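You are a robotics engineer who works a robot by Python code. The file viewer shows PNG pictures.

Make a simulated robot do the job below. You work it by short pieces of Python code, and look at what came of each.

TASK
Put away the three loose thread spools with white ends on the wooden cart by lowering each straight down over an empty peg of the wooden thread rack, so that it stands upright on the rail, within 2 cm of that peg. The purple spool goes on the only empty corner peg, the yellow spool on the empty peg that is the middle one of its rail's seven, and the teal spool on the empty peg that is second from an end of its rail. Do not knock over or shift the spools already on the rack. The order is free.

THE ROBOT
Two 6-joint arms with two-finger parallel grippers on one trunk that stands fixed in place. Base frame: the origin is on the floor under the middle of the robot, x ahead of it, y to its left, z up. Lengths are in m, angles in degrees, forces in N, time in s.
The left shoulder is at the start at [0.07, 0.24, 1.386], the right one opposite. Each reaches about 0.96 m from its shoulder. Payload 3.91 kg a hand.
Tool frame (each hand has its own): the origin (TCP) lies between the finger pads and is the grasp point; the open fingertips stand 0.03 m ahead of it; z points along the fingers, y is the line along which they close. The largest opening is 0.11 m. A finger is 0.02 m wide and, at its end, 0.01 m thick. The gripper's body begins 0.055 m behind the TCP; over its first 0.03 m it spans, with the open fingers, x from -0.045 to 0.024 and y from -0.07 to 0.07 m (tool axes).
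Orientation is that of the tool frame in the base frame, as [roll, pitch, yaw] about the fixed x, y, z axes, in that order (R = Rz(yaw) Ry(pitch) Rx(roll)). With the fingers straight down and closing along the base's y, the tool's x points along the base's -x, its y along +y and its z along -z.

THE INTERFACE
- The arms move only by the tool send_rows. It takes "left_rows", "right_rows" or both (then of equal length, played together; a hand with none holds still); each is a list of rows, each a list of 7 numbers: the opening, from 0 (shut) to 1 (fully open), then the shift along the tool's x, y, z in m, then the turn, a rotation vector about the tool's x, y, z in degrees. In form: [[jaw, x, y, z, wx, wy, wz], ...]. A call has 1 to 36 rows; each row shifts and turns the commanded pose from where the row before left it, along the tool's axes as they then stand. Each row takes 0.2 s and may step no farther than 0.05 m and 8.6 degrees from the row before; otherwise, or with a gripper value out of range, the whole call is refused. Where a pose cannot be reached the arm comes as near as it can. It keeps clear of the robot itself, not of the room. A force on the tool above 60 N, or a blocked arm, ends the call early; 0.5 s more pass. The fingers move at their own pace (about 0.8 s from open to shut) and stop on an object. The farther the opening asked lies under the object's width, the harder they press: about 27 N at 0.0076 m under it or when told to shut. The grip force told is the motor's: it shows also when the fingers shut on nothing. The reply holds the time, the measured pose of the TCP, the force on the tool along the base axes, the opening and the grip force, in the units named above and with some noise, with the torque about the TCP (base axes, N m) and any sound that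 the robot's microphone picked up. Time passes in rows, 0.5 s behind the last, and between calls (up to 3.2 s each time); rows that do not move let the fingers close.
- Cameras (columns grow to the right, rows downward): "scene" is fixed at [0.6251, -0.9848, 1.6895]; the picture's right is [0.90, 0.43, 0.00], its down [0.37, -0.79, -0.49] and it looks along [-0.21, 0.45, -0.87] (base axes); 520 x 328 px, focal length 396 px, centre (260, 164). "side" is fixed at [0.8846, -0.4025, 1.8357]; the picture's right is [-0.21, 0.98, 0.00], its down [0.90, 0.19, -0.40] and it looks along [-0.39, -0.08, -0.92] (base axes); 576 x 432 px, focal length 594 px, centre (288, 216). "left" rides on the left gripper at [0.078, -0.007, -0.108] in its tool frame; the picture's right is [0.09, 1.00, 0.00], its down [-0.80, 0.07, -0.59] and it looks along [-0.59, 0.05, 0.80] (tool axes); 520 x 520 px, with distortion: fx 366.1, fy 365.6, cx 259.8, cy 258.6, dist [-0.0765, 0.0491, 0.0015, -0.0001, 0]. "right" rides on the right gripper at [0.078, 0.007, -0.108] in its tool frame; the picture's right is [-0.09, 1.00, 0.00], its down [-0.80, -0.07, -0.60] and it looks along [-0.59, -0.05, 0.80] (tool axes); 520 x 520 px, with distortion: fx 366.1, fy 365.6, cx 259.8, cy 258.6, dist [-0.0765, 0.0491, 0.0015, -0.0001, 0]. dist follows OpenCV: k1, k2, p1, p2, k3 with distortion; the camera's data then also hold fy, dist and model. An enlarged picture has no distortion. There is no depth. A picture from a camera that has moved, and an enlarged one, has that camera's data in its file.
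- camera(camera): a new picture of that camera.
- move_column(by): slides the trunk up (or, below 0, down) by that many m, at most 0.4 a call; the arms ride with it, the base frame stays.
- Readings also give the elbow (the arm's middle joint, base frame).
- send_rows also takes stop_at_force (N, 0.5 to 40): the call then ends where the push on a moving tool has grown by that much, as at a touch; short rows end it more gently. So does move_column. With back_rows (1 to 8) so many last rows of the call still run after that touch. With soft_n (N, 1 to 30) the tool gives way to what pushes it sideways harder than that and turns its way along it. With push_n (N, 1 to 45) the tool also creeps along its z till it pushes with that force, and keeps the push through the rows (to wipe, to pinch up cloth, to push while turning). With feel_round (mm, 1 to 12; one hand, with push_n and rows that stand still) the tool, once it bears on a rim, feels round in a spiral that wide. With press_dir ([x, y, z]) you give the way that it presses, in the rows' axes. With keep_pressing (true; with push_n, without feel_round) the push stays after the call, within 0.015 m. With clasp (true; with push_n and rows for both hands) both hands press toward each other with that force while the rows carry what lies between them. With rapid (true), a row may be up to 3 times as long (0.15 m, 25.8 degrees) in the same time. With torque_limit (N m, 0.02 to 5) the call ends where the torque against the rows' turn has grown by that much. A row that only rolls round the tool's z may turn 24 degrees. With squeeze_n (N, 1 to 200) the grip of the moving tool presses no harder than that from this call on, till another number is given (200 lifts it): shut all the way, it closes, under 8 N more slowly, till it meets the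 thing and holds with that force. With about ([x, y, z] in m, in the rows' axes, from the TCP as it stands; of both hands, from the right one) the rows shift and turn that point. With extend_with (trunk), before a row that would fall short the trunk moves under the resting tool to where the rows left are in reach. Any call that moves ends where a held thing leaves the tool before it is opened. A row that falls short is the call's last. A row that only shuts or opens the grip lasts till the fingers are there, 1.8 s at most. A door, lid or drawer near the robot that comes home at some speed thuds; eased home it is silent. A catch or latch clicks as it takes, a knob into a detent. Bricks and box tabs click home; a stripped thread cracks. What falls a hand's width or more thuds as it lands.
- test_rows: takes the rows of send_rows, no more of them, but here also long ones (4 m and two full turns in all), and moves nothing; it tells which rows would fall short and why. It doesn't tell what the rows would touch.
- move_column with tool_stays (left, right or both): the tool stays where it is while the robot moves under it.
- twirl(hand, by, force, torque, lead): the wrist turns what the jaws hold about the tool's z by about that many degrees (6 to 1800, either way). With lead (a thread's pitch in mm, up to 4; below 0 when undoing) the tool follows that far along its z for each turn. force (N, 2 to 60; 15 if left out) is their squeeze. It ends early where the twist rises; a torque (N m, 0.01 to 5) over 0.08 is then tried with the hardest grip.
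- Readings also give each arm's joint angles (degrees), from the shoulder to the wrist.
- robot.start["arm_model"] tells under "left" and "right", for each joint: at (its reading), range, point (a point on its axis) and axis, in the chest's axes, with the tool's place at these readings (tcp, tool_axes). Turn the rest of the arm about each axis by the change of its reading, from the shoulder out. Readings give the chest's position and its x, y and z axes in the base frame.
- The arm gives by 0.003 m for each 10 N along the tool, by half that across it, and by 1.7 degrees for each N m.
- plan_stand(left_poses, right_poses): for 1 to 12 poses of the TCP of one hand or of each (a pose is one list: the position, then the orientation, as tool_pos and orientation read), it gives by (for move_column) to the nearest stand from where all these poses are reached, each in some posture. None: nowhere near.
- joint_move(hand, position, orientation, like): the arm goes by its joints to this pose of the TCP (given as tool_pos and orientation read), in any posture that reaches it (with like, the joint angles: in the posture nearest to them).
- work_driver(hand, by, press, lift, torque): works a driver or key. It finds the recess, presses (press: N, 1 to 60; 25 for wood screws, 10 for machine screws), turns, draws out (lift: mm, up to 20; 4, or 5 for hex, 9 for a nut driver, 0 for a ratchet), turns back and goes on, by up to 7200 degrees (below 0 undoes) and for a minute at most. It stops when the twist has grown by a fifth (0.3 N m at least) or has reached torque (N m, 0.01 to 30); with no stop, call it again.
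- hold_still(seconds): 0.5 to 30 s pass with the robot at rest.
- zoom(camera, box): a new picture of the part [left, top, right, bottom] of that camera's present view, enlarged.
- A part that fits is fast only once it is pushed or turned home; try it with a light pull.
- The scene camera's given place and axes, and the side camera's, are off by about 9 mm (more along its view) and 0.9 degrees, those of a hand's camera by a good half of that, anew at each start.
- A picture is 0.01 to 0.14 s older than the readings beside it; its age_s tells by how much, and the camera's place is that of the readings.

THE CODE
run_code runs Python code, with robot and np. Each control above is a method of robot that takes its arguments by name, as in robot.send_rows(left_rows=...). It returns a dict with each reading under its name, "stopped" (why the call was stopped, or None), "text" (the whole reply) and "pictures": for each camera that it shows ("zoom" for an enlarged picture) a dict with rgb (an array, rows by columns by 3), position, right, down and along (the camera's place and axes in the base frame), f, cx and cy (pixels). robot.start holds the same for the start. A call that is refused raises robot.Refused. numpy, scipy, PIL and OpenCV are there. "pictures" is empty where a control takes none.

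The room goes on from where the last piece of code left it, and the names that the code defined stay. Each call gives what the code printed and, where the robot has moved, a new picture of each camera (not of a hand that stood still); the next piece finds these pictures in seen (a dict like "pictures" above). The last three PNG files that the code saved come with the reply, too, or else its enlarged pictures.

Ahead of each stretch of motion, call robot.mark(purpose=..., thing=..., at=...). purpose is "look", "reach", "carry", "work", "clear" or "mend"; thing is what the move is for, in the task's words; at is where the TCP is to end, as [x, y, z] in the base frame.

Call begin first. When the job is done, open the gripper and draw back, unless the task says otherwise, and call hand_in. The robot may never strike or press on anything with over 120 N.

Request:
begin()

```text
The code runs in /workdir/runs/start0.
t: 0.0
left_tool_pos: [0.7253, 0.238, 0.9469]
left_orientation: [179.8, -0.2, 180.0]
left_contact_force: [-0.8, -0.5, -0.2]
left_ft_torque: [0.0, 0.02, 0.02]
left_gripper_width: 0.1103
left_gripper_force: 0.1
left_joint angles: [42.8, 0.0, 0.0, 56.8, 0.0, -99.5, 0.0]
left_elbow: [0.3637, 0.2413, 1.0986]
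right_tool_pos: [0.3552, -0.4233, 0.948]
right_orientation: [180.0, 0.0, -180.0]
right_contact_force: [-0.6, 0.5, 1.1]
right_ft_torque: [0.02, 0.02, -0.04]
right_gripper_width: 0.1099
right_gripper_force: 0.1
right_joint angles: [-15.7, 48.4, 0.0, 120.8, 46.3, -95.4, 22.7]
right_elbow: [0.0168, -0.5488, 1.1207]
trunk travel left (down, up): [-0.881, 0.059]
chest position: [0.0039, -0.0004, 1.3858]
chest axes: [[1.0, -0.0004, -0.0026], [0.0004, 1.0, 0.0011], [0.0026, -0.0011, 1.0]]
at 0 s; pictures: scene, right, left, side
```

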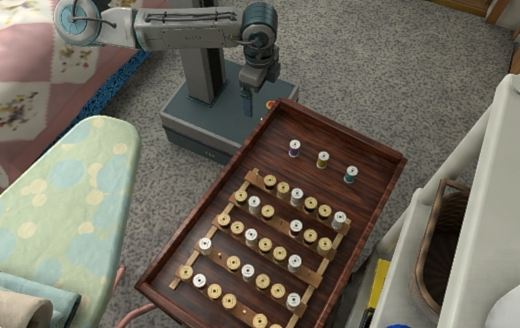

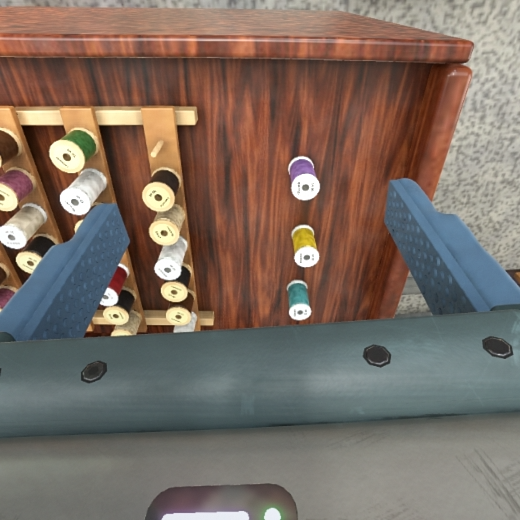

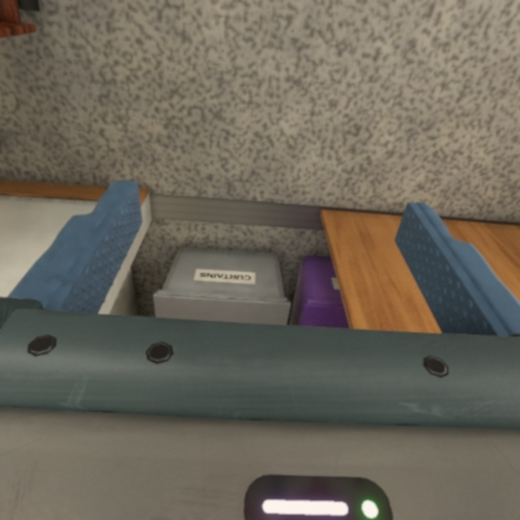

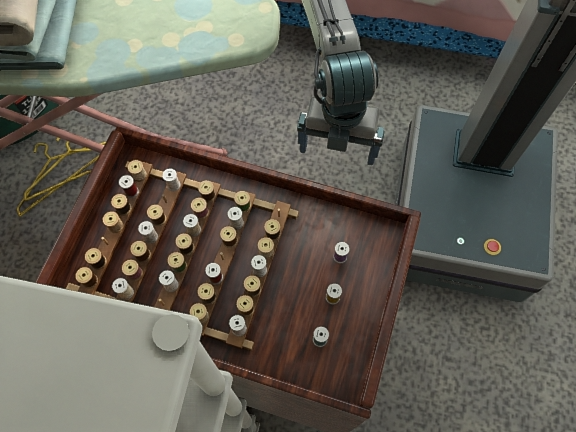

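```python
from PIL import Image
print(robot.start.keys())
for k,v in robot.start['pictures'].items():
    print(k,{a:(b if a!='rgb' else b.shape) for a,b in v.items()})
print(robot.start['arm_model'])
Z={}
def zoom(name,cam,box):
    r=robot.zoom(camera=cam,box=box)
    p=r['pictures']['zoom']; Z[name]=p
    Image.fromarray(p['rgb']).save(name+'.png')
    print(name,{a:(b if a!='rgb' else b.shape) for a,b in p.items()})
    return p
zoom('side1','side',[50,130,310,390]);
zoom('scene1','scene',[160,130,370,328]);
zoom('right1','right',[0,80,340,350]);
```

```text
dict_keys(['stopped', 'text', 't', 'left_tool_pos', 'left_orientation', 'left_contact_force', 'left_ft_torque', 'left_gripper_width', 'left_gripper_force', 'left_joint angles', 'left_elbow', 'right_tool_pos', 'right_orientation', 'right_contact_force', 'right_ft_torque', 'right_gripper_width', 'right_gripper_force', 'right_joint angles', 'right_elbow', 'trunk travel left (down, up)', 'chest position', 'chest axes', 'pictures', 'arm_model'])
scene {'position': array([ 0.6251, -0.9848,  1.6895]), 'right': array([0.9032, 0.4292, 0.    ]), 'down': array([ 0.3731, -0.7851, -0.4944]), 'along': array([-0.2122,  0.4465, -0.8692]), 'f': 395.6, 'cx': 260.0, 'cy': 164.0, 'age_s': 0.045, 'rgb': (328, 520, 3)}
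right {'position': array([ 0.2783, -0.4159,  1.0549]), 'right': array([0.0904, 0.9959, 0.0015]), 'down': array([ 0.8013, -0.0736,  0.5938]), 'along': array([ 0.5914, -0.0524, -0.8046]), 'f': 366.1, 'cx': 259.8, 'cy': 258.6, 'fy': 365.6, 'dist': array([-0.0765,  0.0491,  0.0015, -0.0001,  0.    ]), 'model': 'radial', 'age_s': 0.052, 'rgb': (520, 520, 3)}
left {'position': array([0.6476, 0.2325, 1.056 ]), 'right': array([-0.088 ,  0.9961,  0.0013]), 'down': array([0.802 , 0.07  , 0.5932]), 'along': array([ 0.5908,  0.0533, -0.8051]), 'f': 366.1, 'cx': 259.8, 'cy': 258.6, 'fy': 365.6, 'dist': array([-0.0765,  0.0491,  0.0015, -0.0001,  0.    ]), 'model': 'radial', 'age_s': 0.038, 'rgb': (520, 520, 3)}
side {'position': array([ 0.8846, -0.4025,  1.8357]), 'right': array([-0.206 ,  0.9786,  0.    ]), 'down': array([ 0.8959,  0.1886, -0.4023]), 'along': array([-0.3937, -0.0829, -0.9155]), 'f': 593.5, 'cx': 288.0, 'cy': 216.0, 'age_s': 0.051, 'rgb': (432, 576, 3)}
{'left': {'at': [42.8, 0.02, 0.0, 56.82, 0.02, -99.52, 0.01], 'range': [[-66.0, 170.0], [-23.0, 147.0], [0.0, 0.0], [2.0, 144.0], [-164.0, 164.0], [-115.0, 115.0], [-172.0, 172.0]], 'point': [[0.0664, 0.1673, 0.0007], [0.0664, 0.2415, 0.0006], [0.1502, 0.2414, -0.0894], [0.3604, 0.2413, -0.2859], [0.4773, 0.2414, -0.2861], [0.7185, 0.2414, -0.2446], [0.7188, 0.2414, -0.2996]], 'axis': [[0.0, -1.0, 0.0011], [0.732, 0.0007, 0.6813], [0.0, 0.0, 0.0], [0.0002, -1.0, 0.0008], [-0.9855, -0.0004, -0.1696], [0.0002, -1.0, 0.0012], [-0.0042, 0.0012, 1.0]], 'slides': [False, False, False, False, False, False, False], 'tcp': [0.7193, 0.2412, -0.4346], 'tool_axes': [[-1.0, -0.0004, -0.0042], [-0.0004, 1.0, -0.0012], [0.0042, -0.0012, -1.0]]}, 'right': {'at': [-15.71, 48.45, 0.0, 120.84, 46.32, -95.37, 22.68], 'range': [[-66.0, 170.0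], [-23.0, 147.0], [0.0, 0.0], [2.0, 144.0], [-164.0, 164.0], [-115.0, 115.0], [-172.0, 172.0]], 'point': [[0.0664, -0.1643, 0.001], [0.0664, -0.2385, 0.0011], [0.0445, -0.3306, -0.0774], [0.0127, -0.5456, -0.2659], [0.1253, -0.5143, -0.2685], [0.3501, -0.4203, -0.2447], [0.3504, -0.4204, -0.2997]], 'axis': [[0.0, -1.0, 0.0011], [-0.9634, 0.0003, 0.2682], [0.0, 0.0, 0.0], [0.2007, -0.6625, 0.7216], [0.9183, 0.3837, 0.0969], [0.3853, -0.9228, 0.0026], [0.0041, -0.0012, -1.0]], 'slides': [False, False, False, False, False, False, False], 'tcp': [0.3509, -0.4205, -0.4347], 'tool_axes': [[-1.0, 0.0003, -0.0041], [0.0003, 1.0, -0.0012], [0.0041, -0.0012, -1.0]]}}
side1 {'position': array([ 0.8846, -0.4025,  1.8357]), 'right': array([-0.206 ,  0.9786,  0.    ]), 'down': array([ 0.8959,  0.1886, -0.4023]), 'along': array([-0.3937, -0.0829, -0.9155]), 'f': 986.0, 'cx': 467.4, 'cy': 142.9, 'age_s': 0.051, 'rgb': (432, 576, 3)}
scene1 {'position': array([ 0.6251, -0.9848,  1.6895]), 'right': array([0.9032, 0.4292, 0.    ]), 'down': array([ 0.3731, -0.7851, -0.4944]), 'along': array([-0.2122,  0.4465, -0.8692]), 'f': 655.4, 'cx': 251.7, 'cy': 56.3, 'age_s': 0.045, 'rgb': (328, 520, 3)}
right1 {'position': array([ 0.2783, -0.4159,  1.0549]), 'right': array([0.0904, 0.9959, 0.0015]), 'down': array([ 0.8013, -0.0736,  0.5938]), 'along': array([ 0.5914, -0.0524, -0.8046]), 'f': 543.8, 'cx': 398.2, 'cy': 327.7, 'age_s': 0.052, 'rgb': (520, 520, 3)}
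at 0 s; pictures: side1.png, scene1.png, right1.png
```

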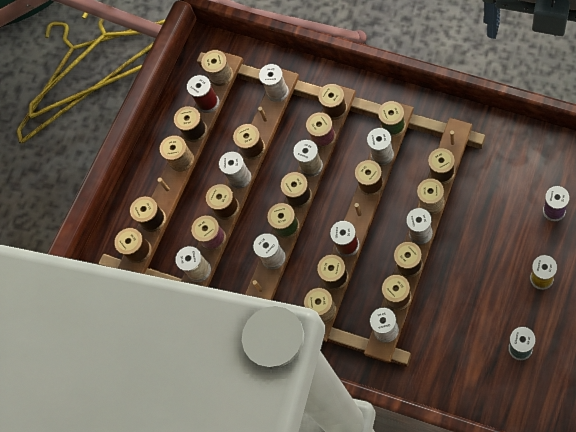

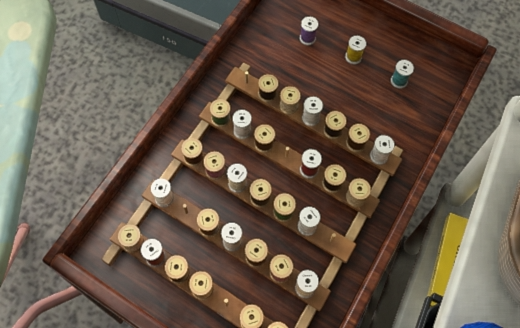

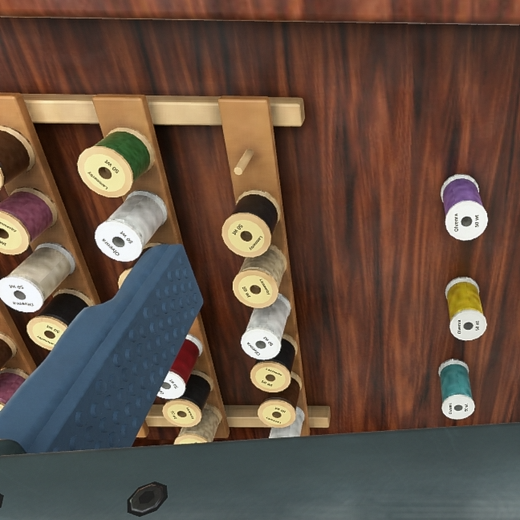

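```python
def mosaic(cam,box,n,m,name):
    # build a high-res undistorted picture from tiles
    ps=[]
    l,t,r,b=box
    for i in range(n):
        for j in range(m):
            bb=[l+(r-l)*j/m,t+(b-t)*i/n,l+(r-l)*(j+1)/m,t+(b-t)*(i+1)/n]
            bb=[max(0,bb[0]-4),max(0,bb[1]-4),bb[2]+4,bb[3]+4]
            H,W=robot.start['pictures'][cam]['rgb'].shape[:2]
            bb[2]=min(bb[2],W);bb[3]=min(bb[3],H)
            ps.append(robot.zoom(camera=cam,box=[float(x) for x in bb])['pictures']['zoom'])
    f=np.median([p['f'] for p in ps])
    x0=min(-p['cx']/p['f'] for p in ps);y0=min(-p['cy']/p['f'] for p in ps)
    x1=max((p['rgb'].shape[1]-p['cx'])/p['f'] for p in ps);y1=max((p['rgb'].shape[0]-p['cy'])/p['f'] for p in ps)
    W=int((x1-x0)*f);H=int((y1-y0)*f);cx=-x0*f;cy=-y0*f
    out=np.zeros((H,W,3),np.uint8)
    for p in ps:
        s=f/p['f']
        M=np.array([[s,0,cx-s*p['cx']+0.5*s-0.5],[0,s,cy-s*p['cy']+0.5*s-0.5]])
        w=cv2.warpAffine(p['rgb'],M,(W,H),flags=cv2.INTER_CUBIC)
        k=cv2.warpAffine(np.ones(p['rgb'].shape[:2],np.uint8)*255,M,(W,H))
        k=cv2.erode(k,np.ones((5,5),np.uint8))==255
        out[k]=w[k]
    q=dict(ps[0]);q.update(rgb=out,f=f,cx=cx,cy=cy);Z[name]=q
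    Image.fromarray(out).save(name+'.png');print(name,out.shape,f,cx,cy)
    return q
import cv2
mosaic('side',[60,150,360,360],3,3,'sideM');
mosaic('scene',[165,130,365,328],3,2,'sceneM');
mosaic('right',[0,90,340,340],2,3,'rightM');
```

```text
sideM (1178, 1642, 3) 3165.1 1237.3 381.3
sceneM (895, 963, 3) 1753.7 459.49999999999994 168.4
rightM (1012, 1381, 3) 1391.65 1030.0601011939432 679.6147495631916
at 0 s; pictures: sideM.png, sceneM.png, rightM.png
```

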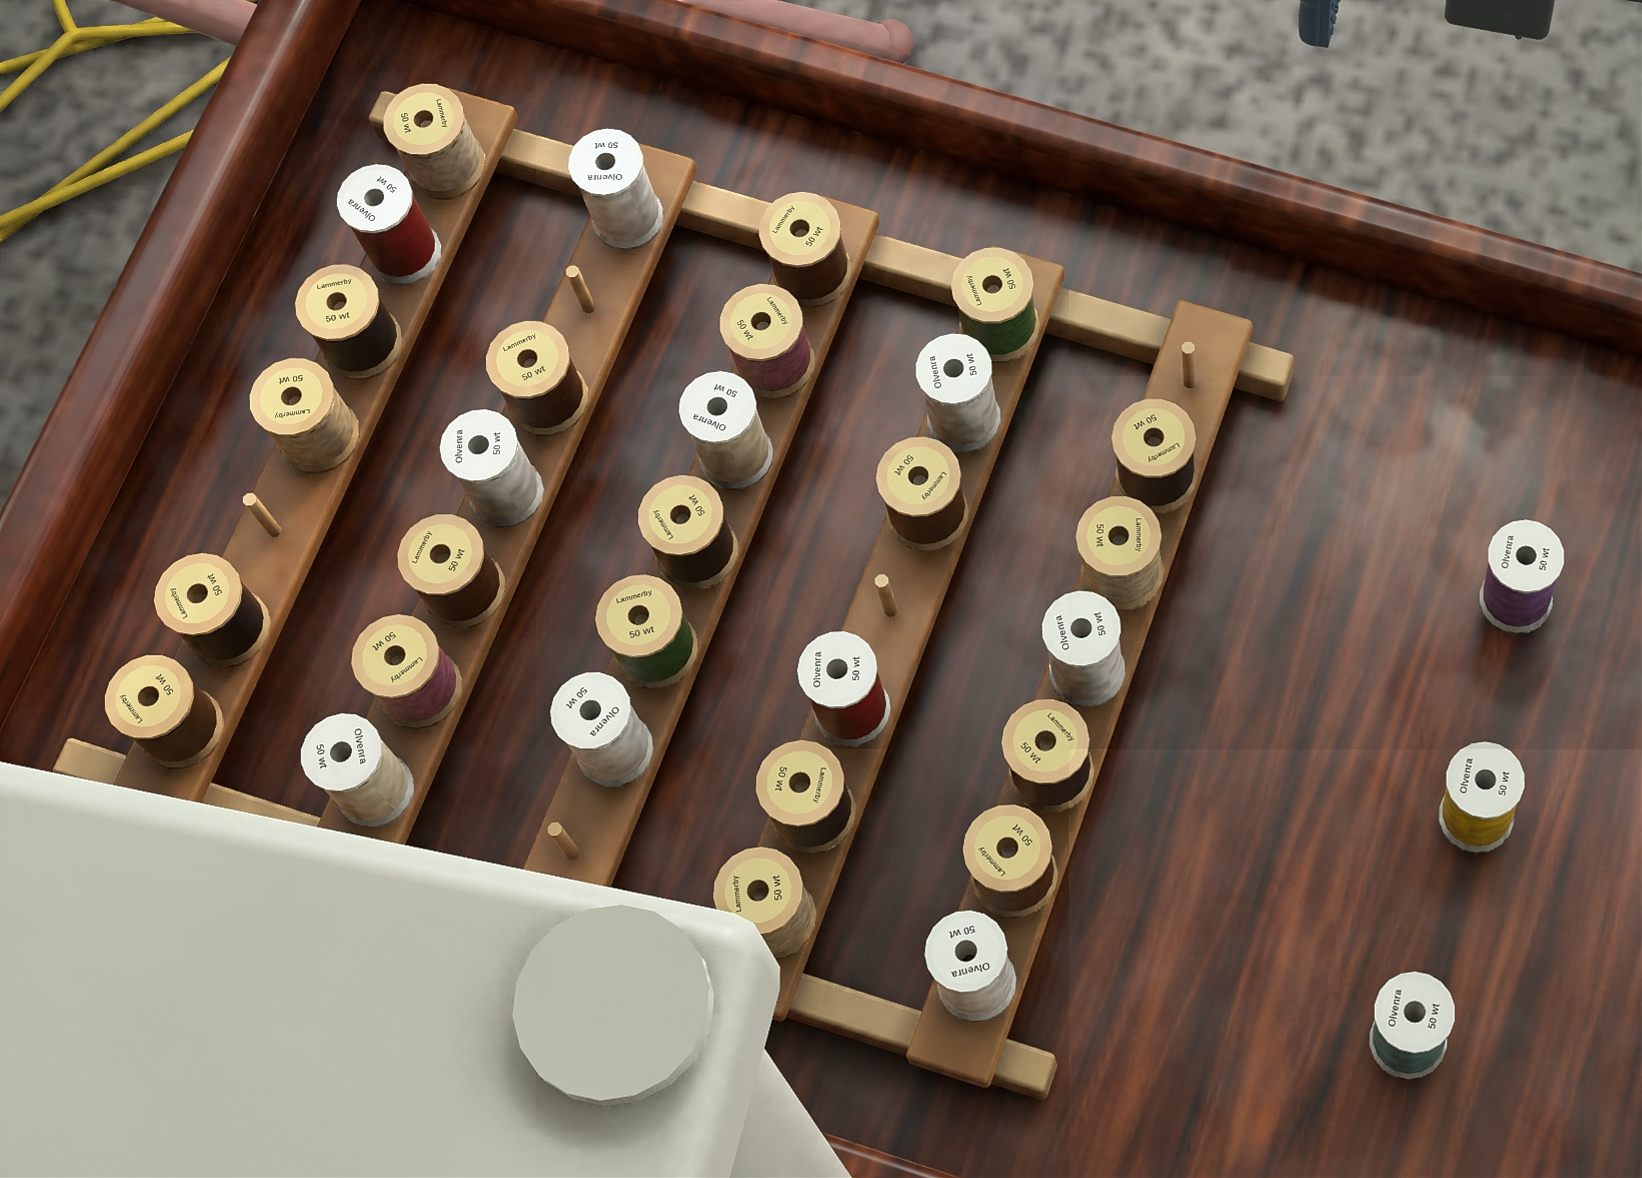

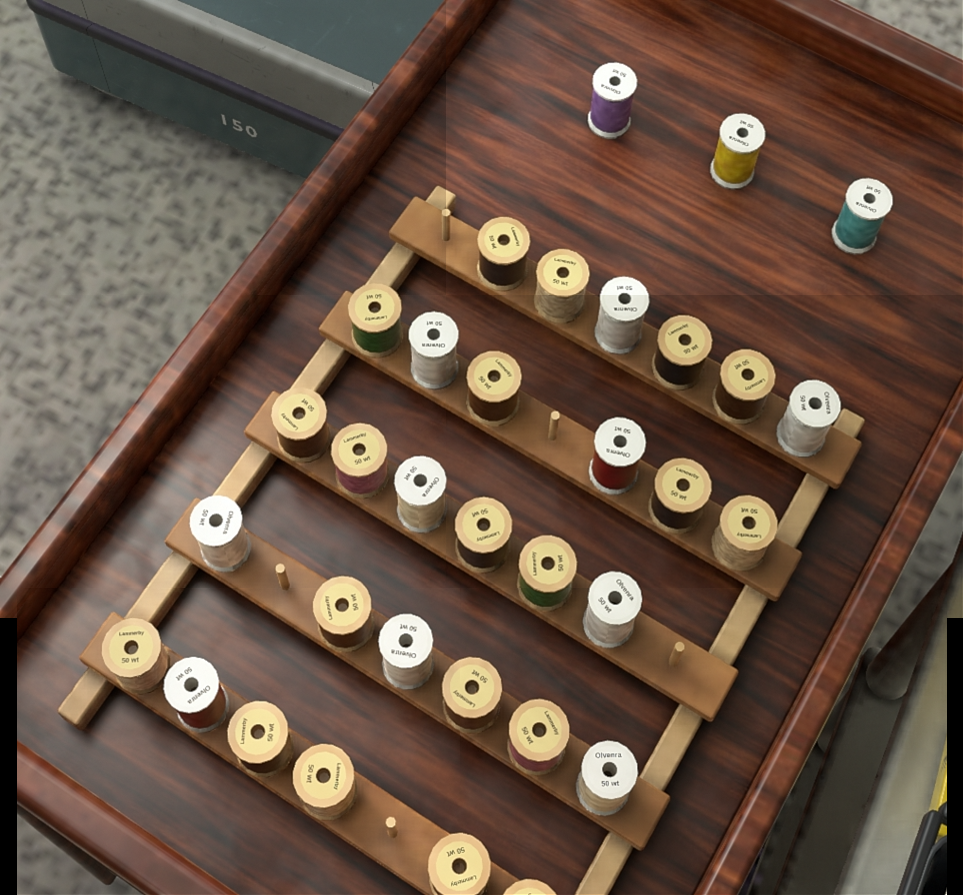

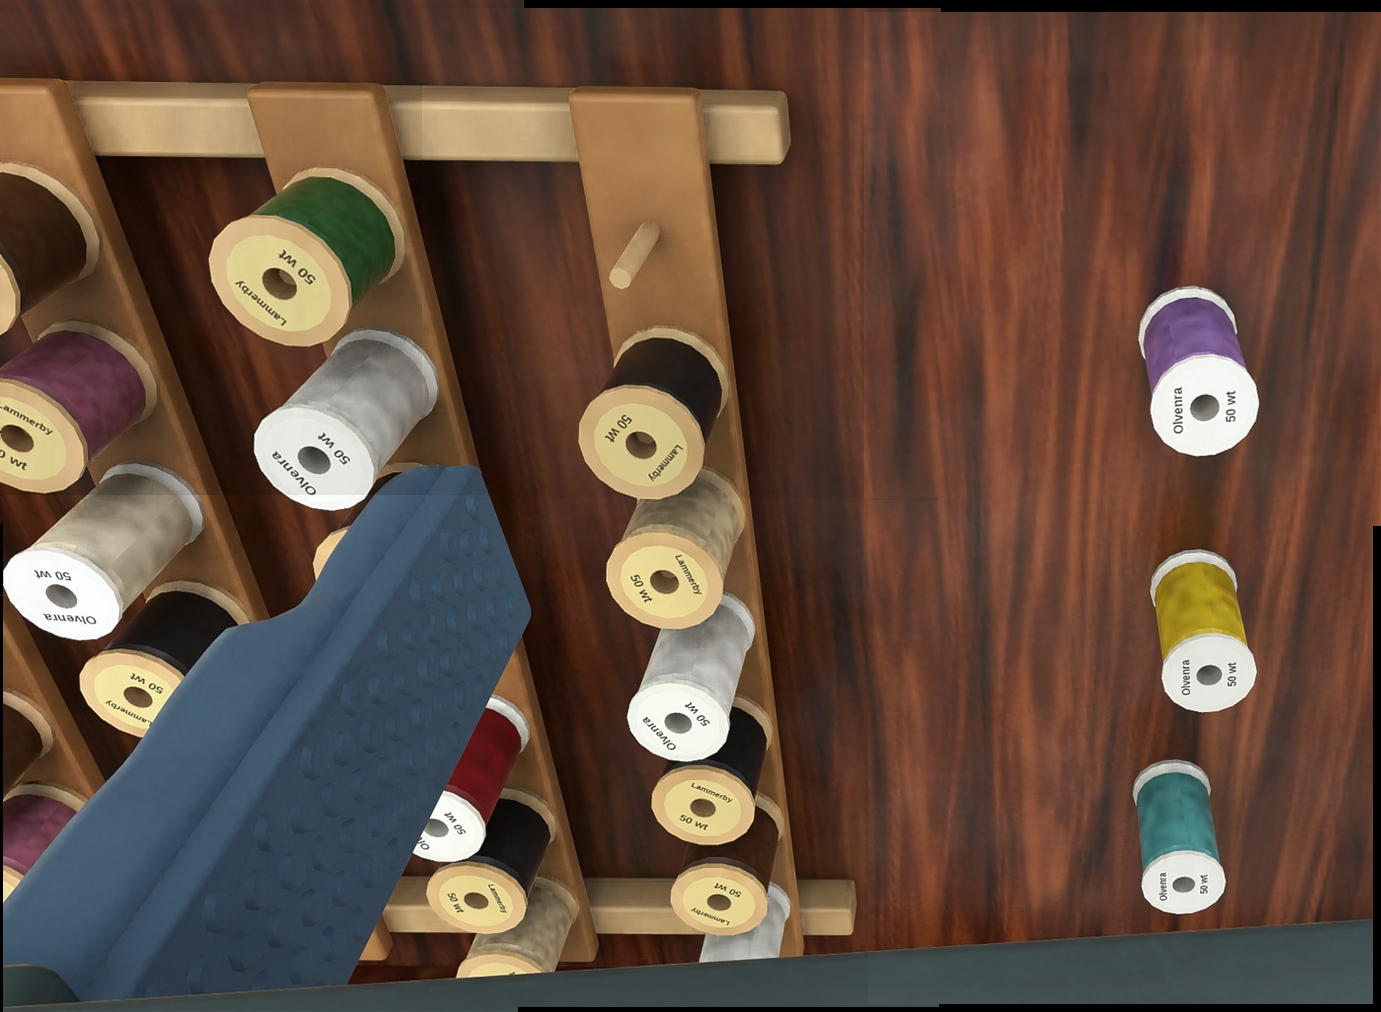

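```python
from scipy.optimize import least_squares
from scipy.spatial.transform import Rotation as Rot
from scipy import ndimage as ndi
obs={'sideM':{
'P':(1526,555),'Y':(1485,779),'T':(1414,1011),
's01':(1153,436),'s02':(1118,535),'s03':(1081,628),'s04':(1045,740),'s05':(1007,847),'s06':(966,950),
's10':(992,283),'s11':(953,368),'s12':(918,475),'s14':(837,668),'s15':(799,782),'s16':(757,890),
's20':(799,228),'s21':(761,321),'s22':(717,406),'s23':(680,514),'s24':(638,615),'s25':(590,710),
's30':(605,161),'s32':(527,358),'s33':(478,444),'s34':(440,553),'s35':(394,655),'s36':(341,751),
's40':(423,119),'s41':(374,197),'s42':(336,301),'s43':(291,396),'s45':(197,593),'s46':(148,696),
'p00':(1188,347),'p13':(881,580),'p26':(555,828),'p31':(572,271),'p44':(249,498)},
'sceneM':{
'P':(614,81),'Y':(742,132),'T':(869,198),
's01':(503,239),'s02':(563,272),'s03':(624,298),'s04':(685,339),'s05':(748,374),'s06':(815,403),
's10':(374,307),'s11':(433,334),'s12':(494,376),'s14':(620,441),'s15':(683,485),'s16':(749,523),
's20':(298,413),'s21':(359,449),'s22':(420,480),'s23':(483,524),'s24':(548,563),'s25':(615,597),
's30':(216,520),'s32':(342,604),'s33':(405,640),'s34':(472,687),'s35':(539,730),'s36':(609,769),
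's40':(131,647),'s41':(191,684),'s42':(258,732),'s43':(323,775),'s45':(459,866),
'p00':(446,213),'p13':(554,414),'p26':(679,647),'p31':(281,568),'p44':(390,821)},
'rightM':{
'P':(1204,406),'Y':(1209,674),'T':(1183,884),
's01':(641,444),'s02':(664,581),'s03':(678,722),'s04':(702,807),'s05':(719,902),
's10':(280,283),'s11':(314,460),'s14':(436,827),'s15':(476,900),
's21':(16,438),'s22':(61,596),'s23':(138,697),'p00':(620,278)}}
def refine(img,uv,r,dbg=False):
    # hole outline: first strong dark->bright step going outward; fit an ellipse
    g=img.astype(float).mean(2)
    u,v=uv
    for it in range(2):
        pts=[]
        for a in np.linspace(0,2*np.pi,48,endpoint=False):
            rr=np.arange(0.45*r,1.5*r,0.1)
            x=u+rr*np.cos(a);y=v+rr*np.sin(a)
            s=ndi.map_coordinates(g,[y,x],order=1,mode='nearest')
            d=ndi.gaussian_filter1d(s,6,order=1)
            i=np.argmax(d);pts.append((x[i],y[i]))
        pts=np.array(pts,np.float32)
        (u,v),(a,b),ang=cv2.fitEllipse(pts)
    return (u,v),(a,b)
obsr={}
for c,o in obs.items():
    obsr[c]={}
    for k,uv in o.items():
        if k[0]=='p': obsr[c][k]=uv;continue
        r={'sideM':10,'sceneM':6,'rightM':13}[c]
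        q,ab=refine(Z[c]['rgb'],uv,r)
        if np.hypot(q[0]-uv[0],q[1]-uv[1])>1.6: print('far',c,k,uv,q,ab);q=uv
        obsr[c][k]=q
        if k in 'PYT':print(c,k,np.round(q,1),np.round(ab,1))
def camR(p):
    R=np.array([p['right'],p['down'],p['along']]).T
    U,_,Vt=np.linalg.svd(R);return U@Vt
def corr(p,d):
    R=camR(p)
    return np.array(p['position'])+R@d[:3],R@Rot.from_rotvec(d[3:6]).as_matrix()
def proj(p,X,d=np.zeros(6)):
    c,R=corr(p,d);q=(np.asarray(X)-c)@R
    return np.stack([p['cx']-0.5+p['f']*q[...,0]/q[...,2],p['cy']-0.5+p['f']*q[...,1]/q[...,2]],-1)
def ray(p,uv,d=np.zeros(6)):
    c,R=corr(p,d);v=R@np.array([(uv[0]+0.5-p['cx'])/p['f'],(uv[1]+0.5-p['cy'])/p['f'],1]);return c,v/np.linalg.norm(v)
def tri(rays):
    A=sum(np.eye(3)-np.outer(v,v) for c,v in rays);b=sum((np.eye(3)-np.outer(v,v))@c for c,v in rays);return np.linalg.solve(A,b)
def onz(p,uv,z,d=np.zeros(6)):
    c,v=ray(p,uv,d);return c+v*(z-c[2])/v[2]
cams=list(obs);keys=[k for k in obs['sideM'] if sum(k in obs[c] for c in cams)>1]
X0=np.array([tri([ray(Z[c],obsr[c][k]) for c in cams if k in obs[c]]) for k in keys])
white=['s03','s06','s11','s14','s22','s25','s30','s33','s36','s41']
def grp(k): return 0 if k in 'PYT' else 1 if k[0]=='p' else 2 if k in white else 3
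def res(x):
    D=x[:18].reshape(3,6);zs=x[18:22];X=x[22:].reshape(-1,3);r=[]
    for i,c in enumerate(cams):
        s=0.55 if c=='rightM' else 1
        r+=list(D[i,:3]/(np.array([.005,.005,.008])*s))+list(D[i,3:]/(np.radians(.55)*s))
        idx=[j for j,k in enumerate(keys) if k in obs[c]]
        r+=list(((proj(Z[c],X[idx],D[i])-np.array([obsr[c][keys[j]] for j in idx]))/0.5).ravel())
    r+=[(X[j,2]-zs[grp(k)])/0.0005 for j,k in enumerate(keys)]
    return np.array(r)
sol=least_squares(res,np.r_[np.zeros(18),[.7]*4,X0.ravel()])
D=dict(zip(cams,sol.x[:18].reshape(3,6)));X=dict(zip(keys,sol.x[22:].reshape(-1,3)))
np.set_printoptions(precision=4,suppress=True,linewidth=150)
print(sol.cost,len(sol.fun),sol.x[18:22])
for c in cams:print(c,D[c][:3],np.degrees(D[c][3:]))
cov=np.linalg.inv(sol.jac.T@sol.jac);sd=np.sqrt(np.diag(cov))[22:].reshape(-1,3)
for j,k in enumerate(keys):print(k,X[k],X0[j],sd[j])
zoom('sideG','side',[285,95,395,175]);zoom('sceneG','scene',[220,55,300,125]);mosaic('right',[0,150,520,360],1,3,'rightG');
```

```text
sideM P [1525.7  554.9] [18.9 20.5]
sideM Y [1485.  779.] [20.1 21.1]
sideM T [1414.3 1011.3] [21.3 21.8]
sceneM P [614.4  80.6] [ 9.4 11. ]
sceneM Y [742.1 132.2] [ 9.6 11.4]
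sceneM T [869.  197.8] [10. 12.]
rightM P [1204.3  407.3] [26.2 29.6]
rightM Y [1208.8  674.7] [20.  25.7]
rightM T [1183.2  884.3] [15.8 22.6]
far rightM s05 (719, 902) (717.6055297851562, 905.5076293945312) (23.00494384765625, 27.91081428527832)
15.276579514236703 235 [0.7122 0.7242 0.7403 0.7303]
sideM [ 0.0006 -0.0053 -0.0029] [-0.1499 -0.0124  0.3372]
sceneM [0.0019 0.0041 0.0032] [ 0.094  -0.2493 -0.4276]
rightM [0.0007 0.0003 0.0006] [-0.3952  0.0649  0.1922]
P [ 0.448  -0.3824  0.7123] [ 0.4484 -0.3813  0.7101] [0.0027 0.0025 0.0042]
Y [ 0.5379 -0.3826  0.7122] [ 0.5386 -0.3813  0.7092] [0.0028 0.0025 0.0042]
T [ 0.6277 -0.3927  0.7122] [ 0.6288 -0.3914  0.7085] [0.003  0.0025 0.0042]
s01 [ 0.4359 -0.5292  0.7303] [ 0.4362 -0.5285  0.7292] [0.0026 0.0024 0.0042]
s02 [ 0.4776 -0.5337  0.7303] [ 0.478  -0.533   0.7286] [0.0027 0.0024 0.0042]
s03 [ 0.5193 -0.5381  0.7402] [ 0.5199 -0.5374  0.7382] [0.0027 0.0024 0.0041]
s04 [ 0.5611 -0.5426  0.7305] [ 0.5617 -0.5419  0.7279] [0.0028 0.0024 0.0042]
s05 [ 0.6027 -0.547   0.7302] [ 0.6035 -0.5462  0.7272] [0.0029 0.0024 0.0042]
s06 [ 0.6444 -0.5515  0.7403] [ 0.6464 -0.5499  0.7399] [0.003  0.0025 0.0041]
s10 [ 0.3857 -0.6041  0.7304] [ 0.3859 -0.6034  0.7303] [0.0026 0.0025 0.0042]
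s11 [ 0.4274 -0.6086  0.7403] [ 0.4276 -0.6079  0.7397] [0.0026 0.0025 0.0041]
s12 [ 0.4691 -0.613   0.7303] [ 0.4712 -0.6115  0.7316] [0.0027 0.0025 0.0042]
s14 [ 0.5526 -0.6217  0.7402] [ 0.553  -0.6212  0.738 ] [0.0028 0.0025 0.0041]
s15 [ 0.5942 -0.6265  0.7303] [ 0.5948 -0.6259  0.7277] [0.0029 0.0026 0.0042]
s16 [ 0.6359 -0.6309  0.7303] [ 0.6376 -0.6292  0.7283] [0.003  0.0026 0.0042]
s20 [ 0.3772 -0.6835  0.7303] [ 0.3794 -0.6819  0.7322] [0.0027 0.0027 0.0042]
s21 [ 0.4189 -0.688   0.7303] [ 0.419  -0.6873  0.7299] [0.0027 0.0027 0.0042]
s22 [ 0.4606 -0.6924  0.7403] [ 0.4607 -0.6918  0.7393] [0.0027 0.0027 0.0041]
s23 [ 0.5023 -0.6969  0.7302] [ 0.5024 -0.6964  0.7286] [0.0027 0.0027 0.0042]
s24 [ 0.544  -0.7014  0.7303] [ 0.5453 -0.6997  0.7284] [0.0028 0.0027 0.0042]
s25 [ 0.5857 -0.7058  0.7403] [ 0.587  -0.7042  0.7375] [0.0029 0.0028 0.0041]
s30 [ 0.3687 -0.763   0.7404] [ 0.3703 -0.7613  0.7411] [0.0027 0.0029 0.0041]
s32 [ 0.4521 -0.7719  0.7303] [ 0.4531 -0.7704  0.7287] [0.0028 0.003  0.0042]
s33 [ 0.4938 -0.7763  0.7403] [ 0.4947 -0.7748  0.7379] [0.0028 0.003  0.0041]
s34 [ 0.5355 -0.7808  0.7303] [ 0.5363 -0.7794  0.7266] [0.0029 0.003  0.0042]
s35 [ 0.5772 -0.7853  0.7303] [ 0.578  -0.784   0.7257] [0.003  0.003  0.0042]
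s36 [ 0.6189 -0.7897  0.7403] [ 0.6199 -0.7885  0.7349] [0.0031 0.0031 0.0041]
s40 [ 0.3601 -0.8424  0.7303] [ 0.3611 -0.8409  0.7296] [0.0029 0.0033 0.0042]
s41 [ 0.4018 -0.8469  0.7403] [ 0.4025 -0.8455  0.7385] [0.0028 0.0033 0.0041]
s42 [ 0.4435 -0.8513  0.7303] [ 0.444  -0.8501  0.7272] [0.0029 0.0033 0.0042]
s43 [ 0.4852 -0.8558  0.7303] [ 0.4856 -0.8547  0.726 ] [0.0029 0.0033 0.0042]
s45 [ 0.5687 -0.8647  0.7302] [ 0.569  -0.864   0.7238] [0.0031 0.0034 0.0042]
p00 [ 0.3943 -0.5247  0.7241] [ 0.3946 -0.5241  0.7234] [0.0026 0.0024 0.0042]
p13 [ 0.5106 -0.6174  0.7243] [ 0.5124 -0.6158  0.7249] [0.0027 0.0025 0.0042]
p26 [ 0.6271 -0.7103  0.7238] [ 0.6285 -0.7089  0.7195] [0.0031 0.0028 0.0042]
p31 [ 0.4107 -0.7672  0.7245] [ 0.4121 -0.7656  0.7243] [0.0027 0.003  0.0042]
p44 [ 0.5267 -0.8602  0.7245] [ 0.527  -0.8593  0.7195] [0.003  0.0034 0.0042]
sideG {'position': array([ 0.8846, -0.4025,  1.8357]), 'right': array([-0.206 ,  0.9786,  0.    ]), 'down': array([ 0.8959,  0.1886, -0.4023]), 'along': array([-0.3937, -0.0829, -0.9155]), 'f': 3107.5, 'cx': 15.7, 'cy': 640.1, 'age_s': 0.051, 'rgb': (432, 576, 3)}
sceneG {'position': array([ 0.6251, -0.9848,  1.6895]), 'right': array([0.9032, 0.4292, 0.    ]), 'down': array([ 0.3731, -0.7851, -0.4944]), 'along': array([-0.2122,  0.4465, -0.8692]), 'f': 1853.9, 'cx': 260.0, 'cy': 510.7, 'age_s': 0.045, 'rgb': (328, 520, 3)}
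rightG (520, 1254, 3) 847.3 627.2 269.75918752952293
at 0 s; pictures: sideG.png, sceneG.png, rightG.png
```

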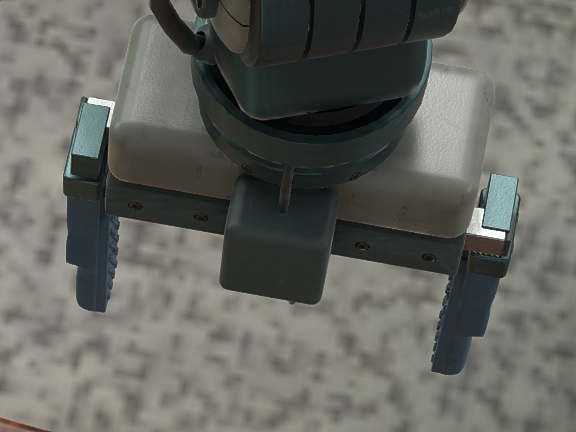

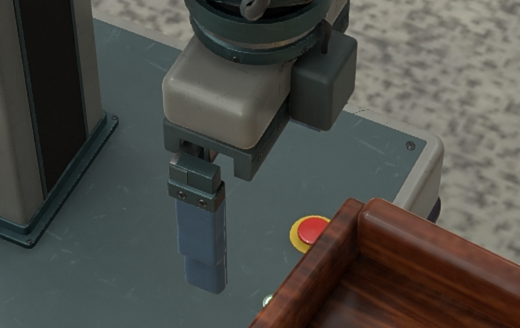

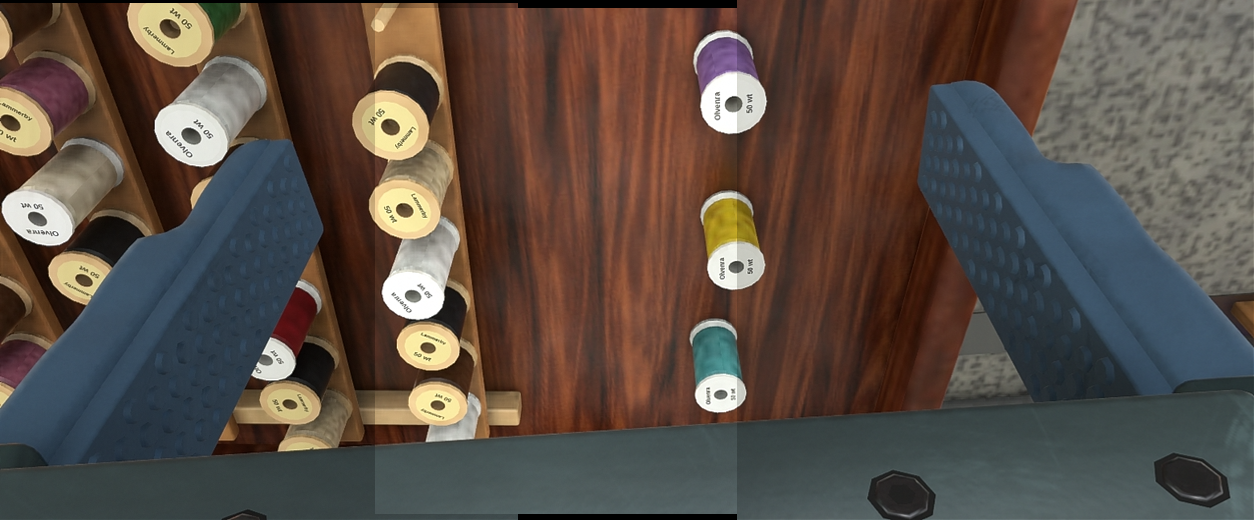

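```python
from PIL import ImageDraw
def pose(r): return np.array(r['right_tool_pos']),Rot.from_euler('xyz',r['right_orientation'],degrees=True).as_matrix()
p0,R0=pose(robot.start)
def overlay(p,d,polys,name,s=2,crop=None):
    im=Image.fromarray(p['rgb'])
    if crop is None: crop=(0,0,im.width,im.height)
    im=im.crop(crop);im=im.resize((im.width*s,im.height*s),Image.BICUBIC);dr=ImageDraw.Draw(im)
    for P in polys:
        uv=(proj(p,np.array(P),d)+0.5-np.array(crop[:2]))*s-0.5
        dr.line([tuple(x) for x in uv],fill=(255,0,0),width=1)
    if name: im.save(name+'.png')
    return im
def fingers(p,R,w):
    out=[]
    for sg in(-1,1):
        a=sg*w/2;b=sg*(w/2+0.01)
        out.append([p+R@np.array(q) for q in [(.01,a,-.02),(.01,a,.03),(.01,b,.03),(-.01,b,.03),(-.01,a,.03),(-.01,a,-.02),(-.01,a,.03),(.01,a,.03)]])
    return out
def circ(c,r,R=np.eye(3)):
    a=np.linspace(0,2*np.pi,49);return np.array(c)+np.c_[r*np.cos(a),r*np.sin(a),0*a]@R.T
F=fingers(p0,R0,0.11)
a=overlay(Z['sideG'],D['sideM'],F,None);b=overlay(Z['sceneG'],D['sceneM'],F,None);c=overlay(Z['rightG'],D['rightM'],F,None,1)
im=Image.new('RGB',(1254,a.height+b.height+c.height));im.paste(a,(0,0));im.paste(b,(0,a.height));im.paste(c,(0,a.height+b.height));im.save('o1.png')
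pl=[]
for k in 'PYT':
    pl+=[circ(X[k],.0145),circ(X[k],.0039),circ(X[k]-[0,0,.046],.0145)]
pl+=[circ(X['p00'],.0025),circ(X['p00']-[0,0,.03],.0025)]
overlay(Z['rightM'],D['rightM'],pl,'o2',2,(560,180,1300,740))
overlay(Z['sideM'],D['sideM'],pl,'o3',2,(1100,300,1600,880))
yaw=180-6.1
for k in ['P','Y','T','p00','p13','p31']:
    print(k,robot.plan_stand(right_poses=[[*map(float,X[k][:2]),z,180,0,yaw] for z in (0.70,0.80)])['text'])
print(robot.plan_stand(right_poses=[[*map(float,X[k][:2]),z,180,0,yaw] for k in ['P','Y','T','p00','p13','p31'] for z in (0.70 if k in 'PYT' else 0.728,0.81) ])['text'])
```

```text
P by: -0.1
Y by: -0.1
T by: -0.2
p00 by: -0.1
p13 by: -0.3
p31 by: -0.2
by: -0.1
at 0 s; pictures: scene, side, o2.png, o3.png
```

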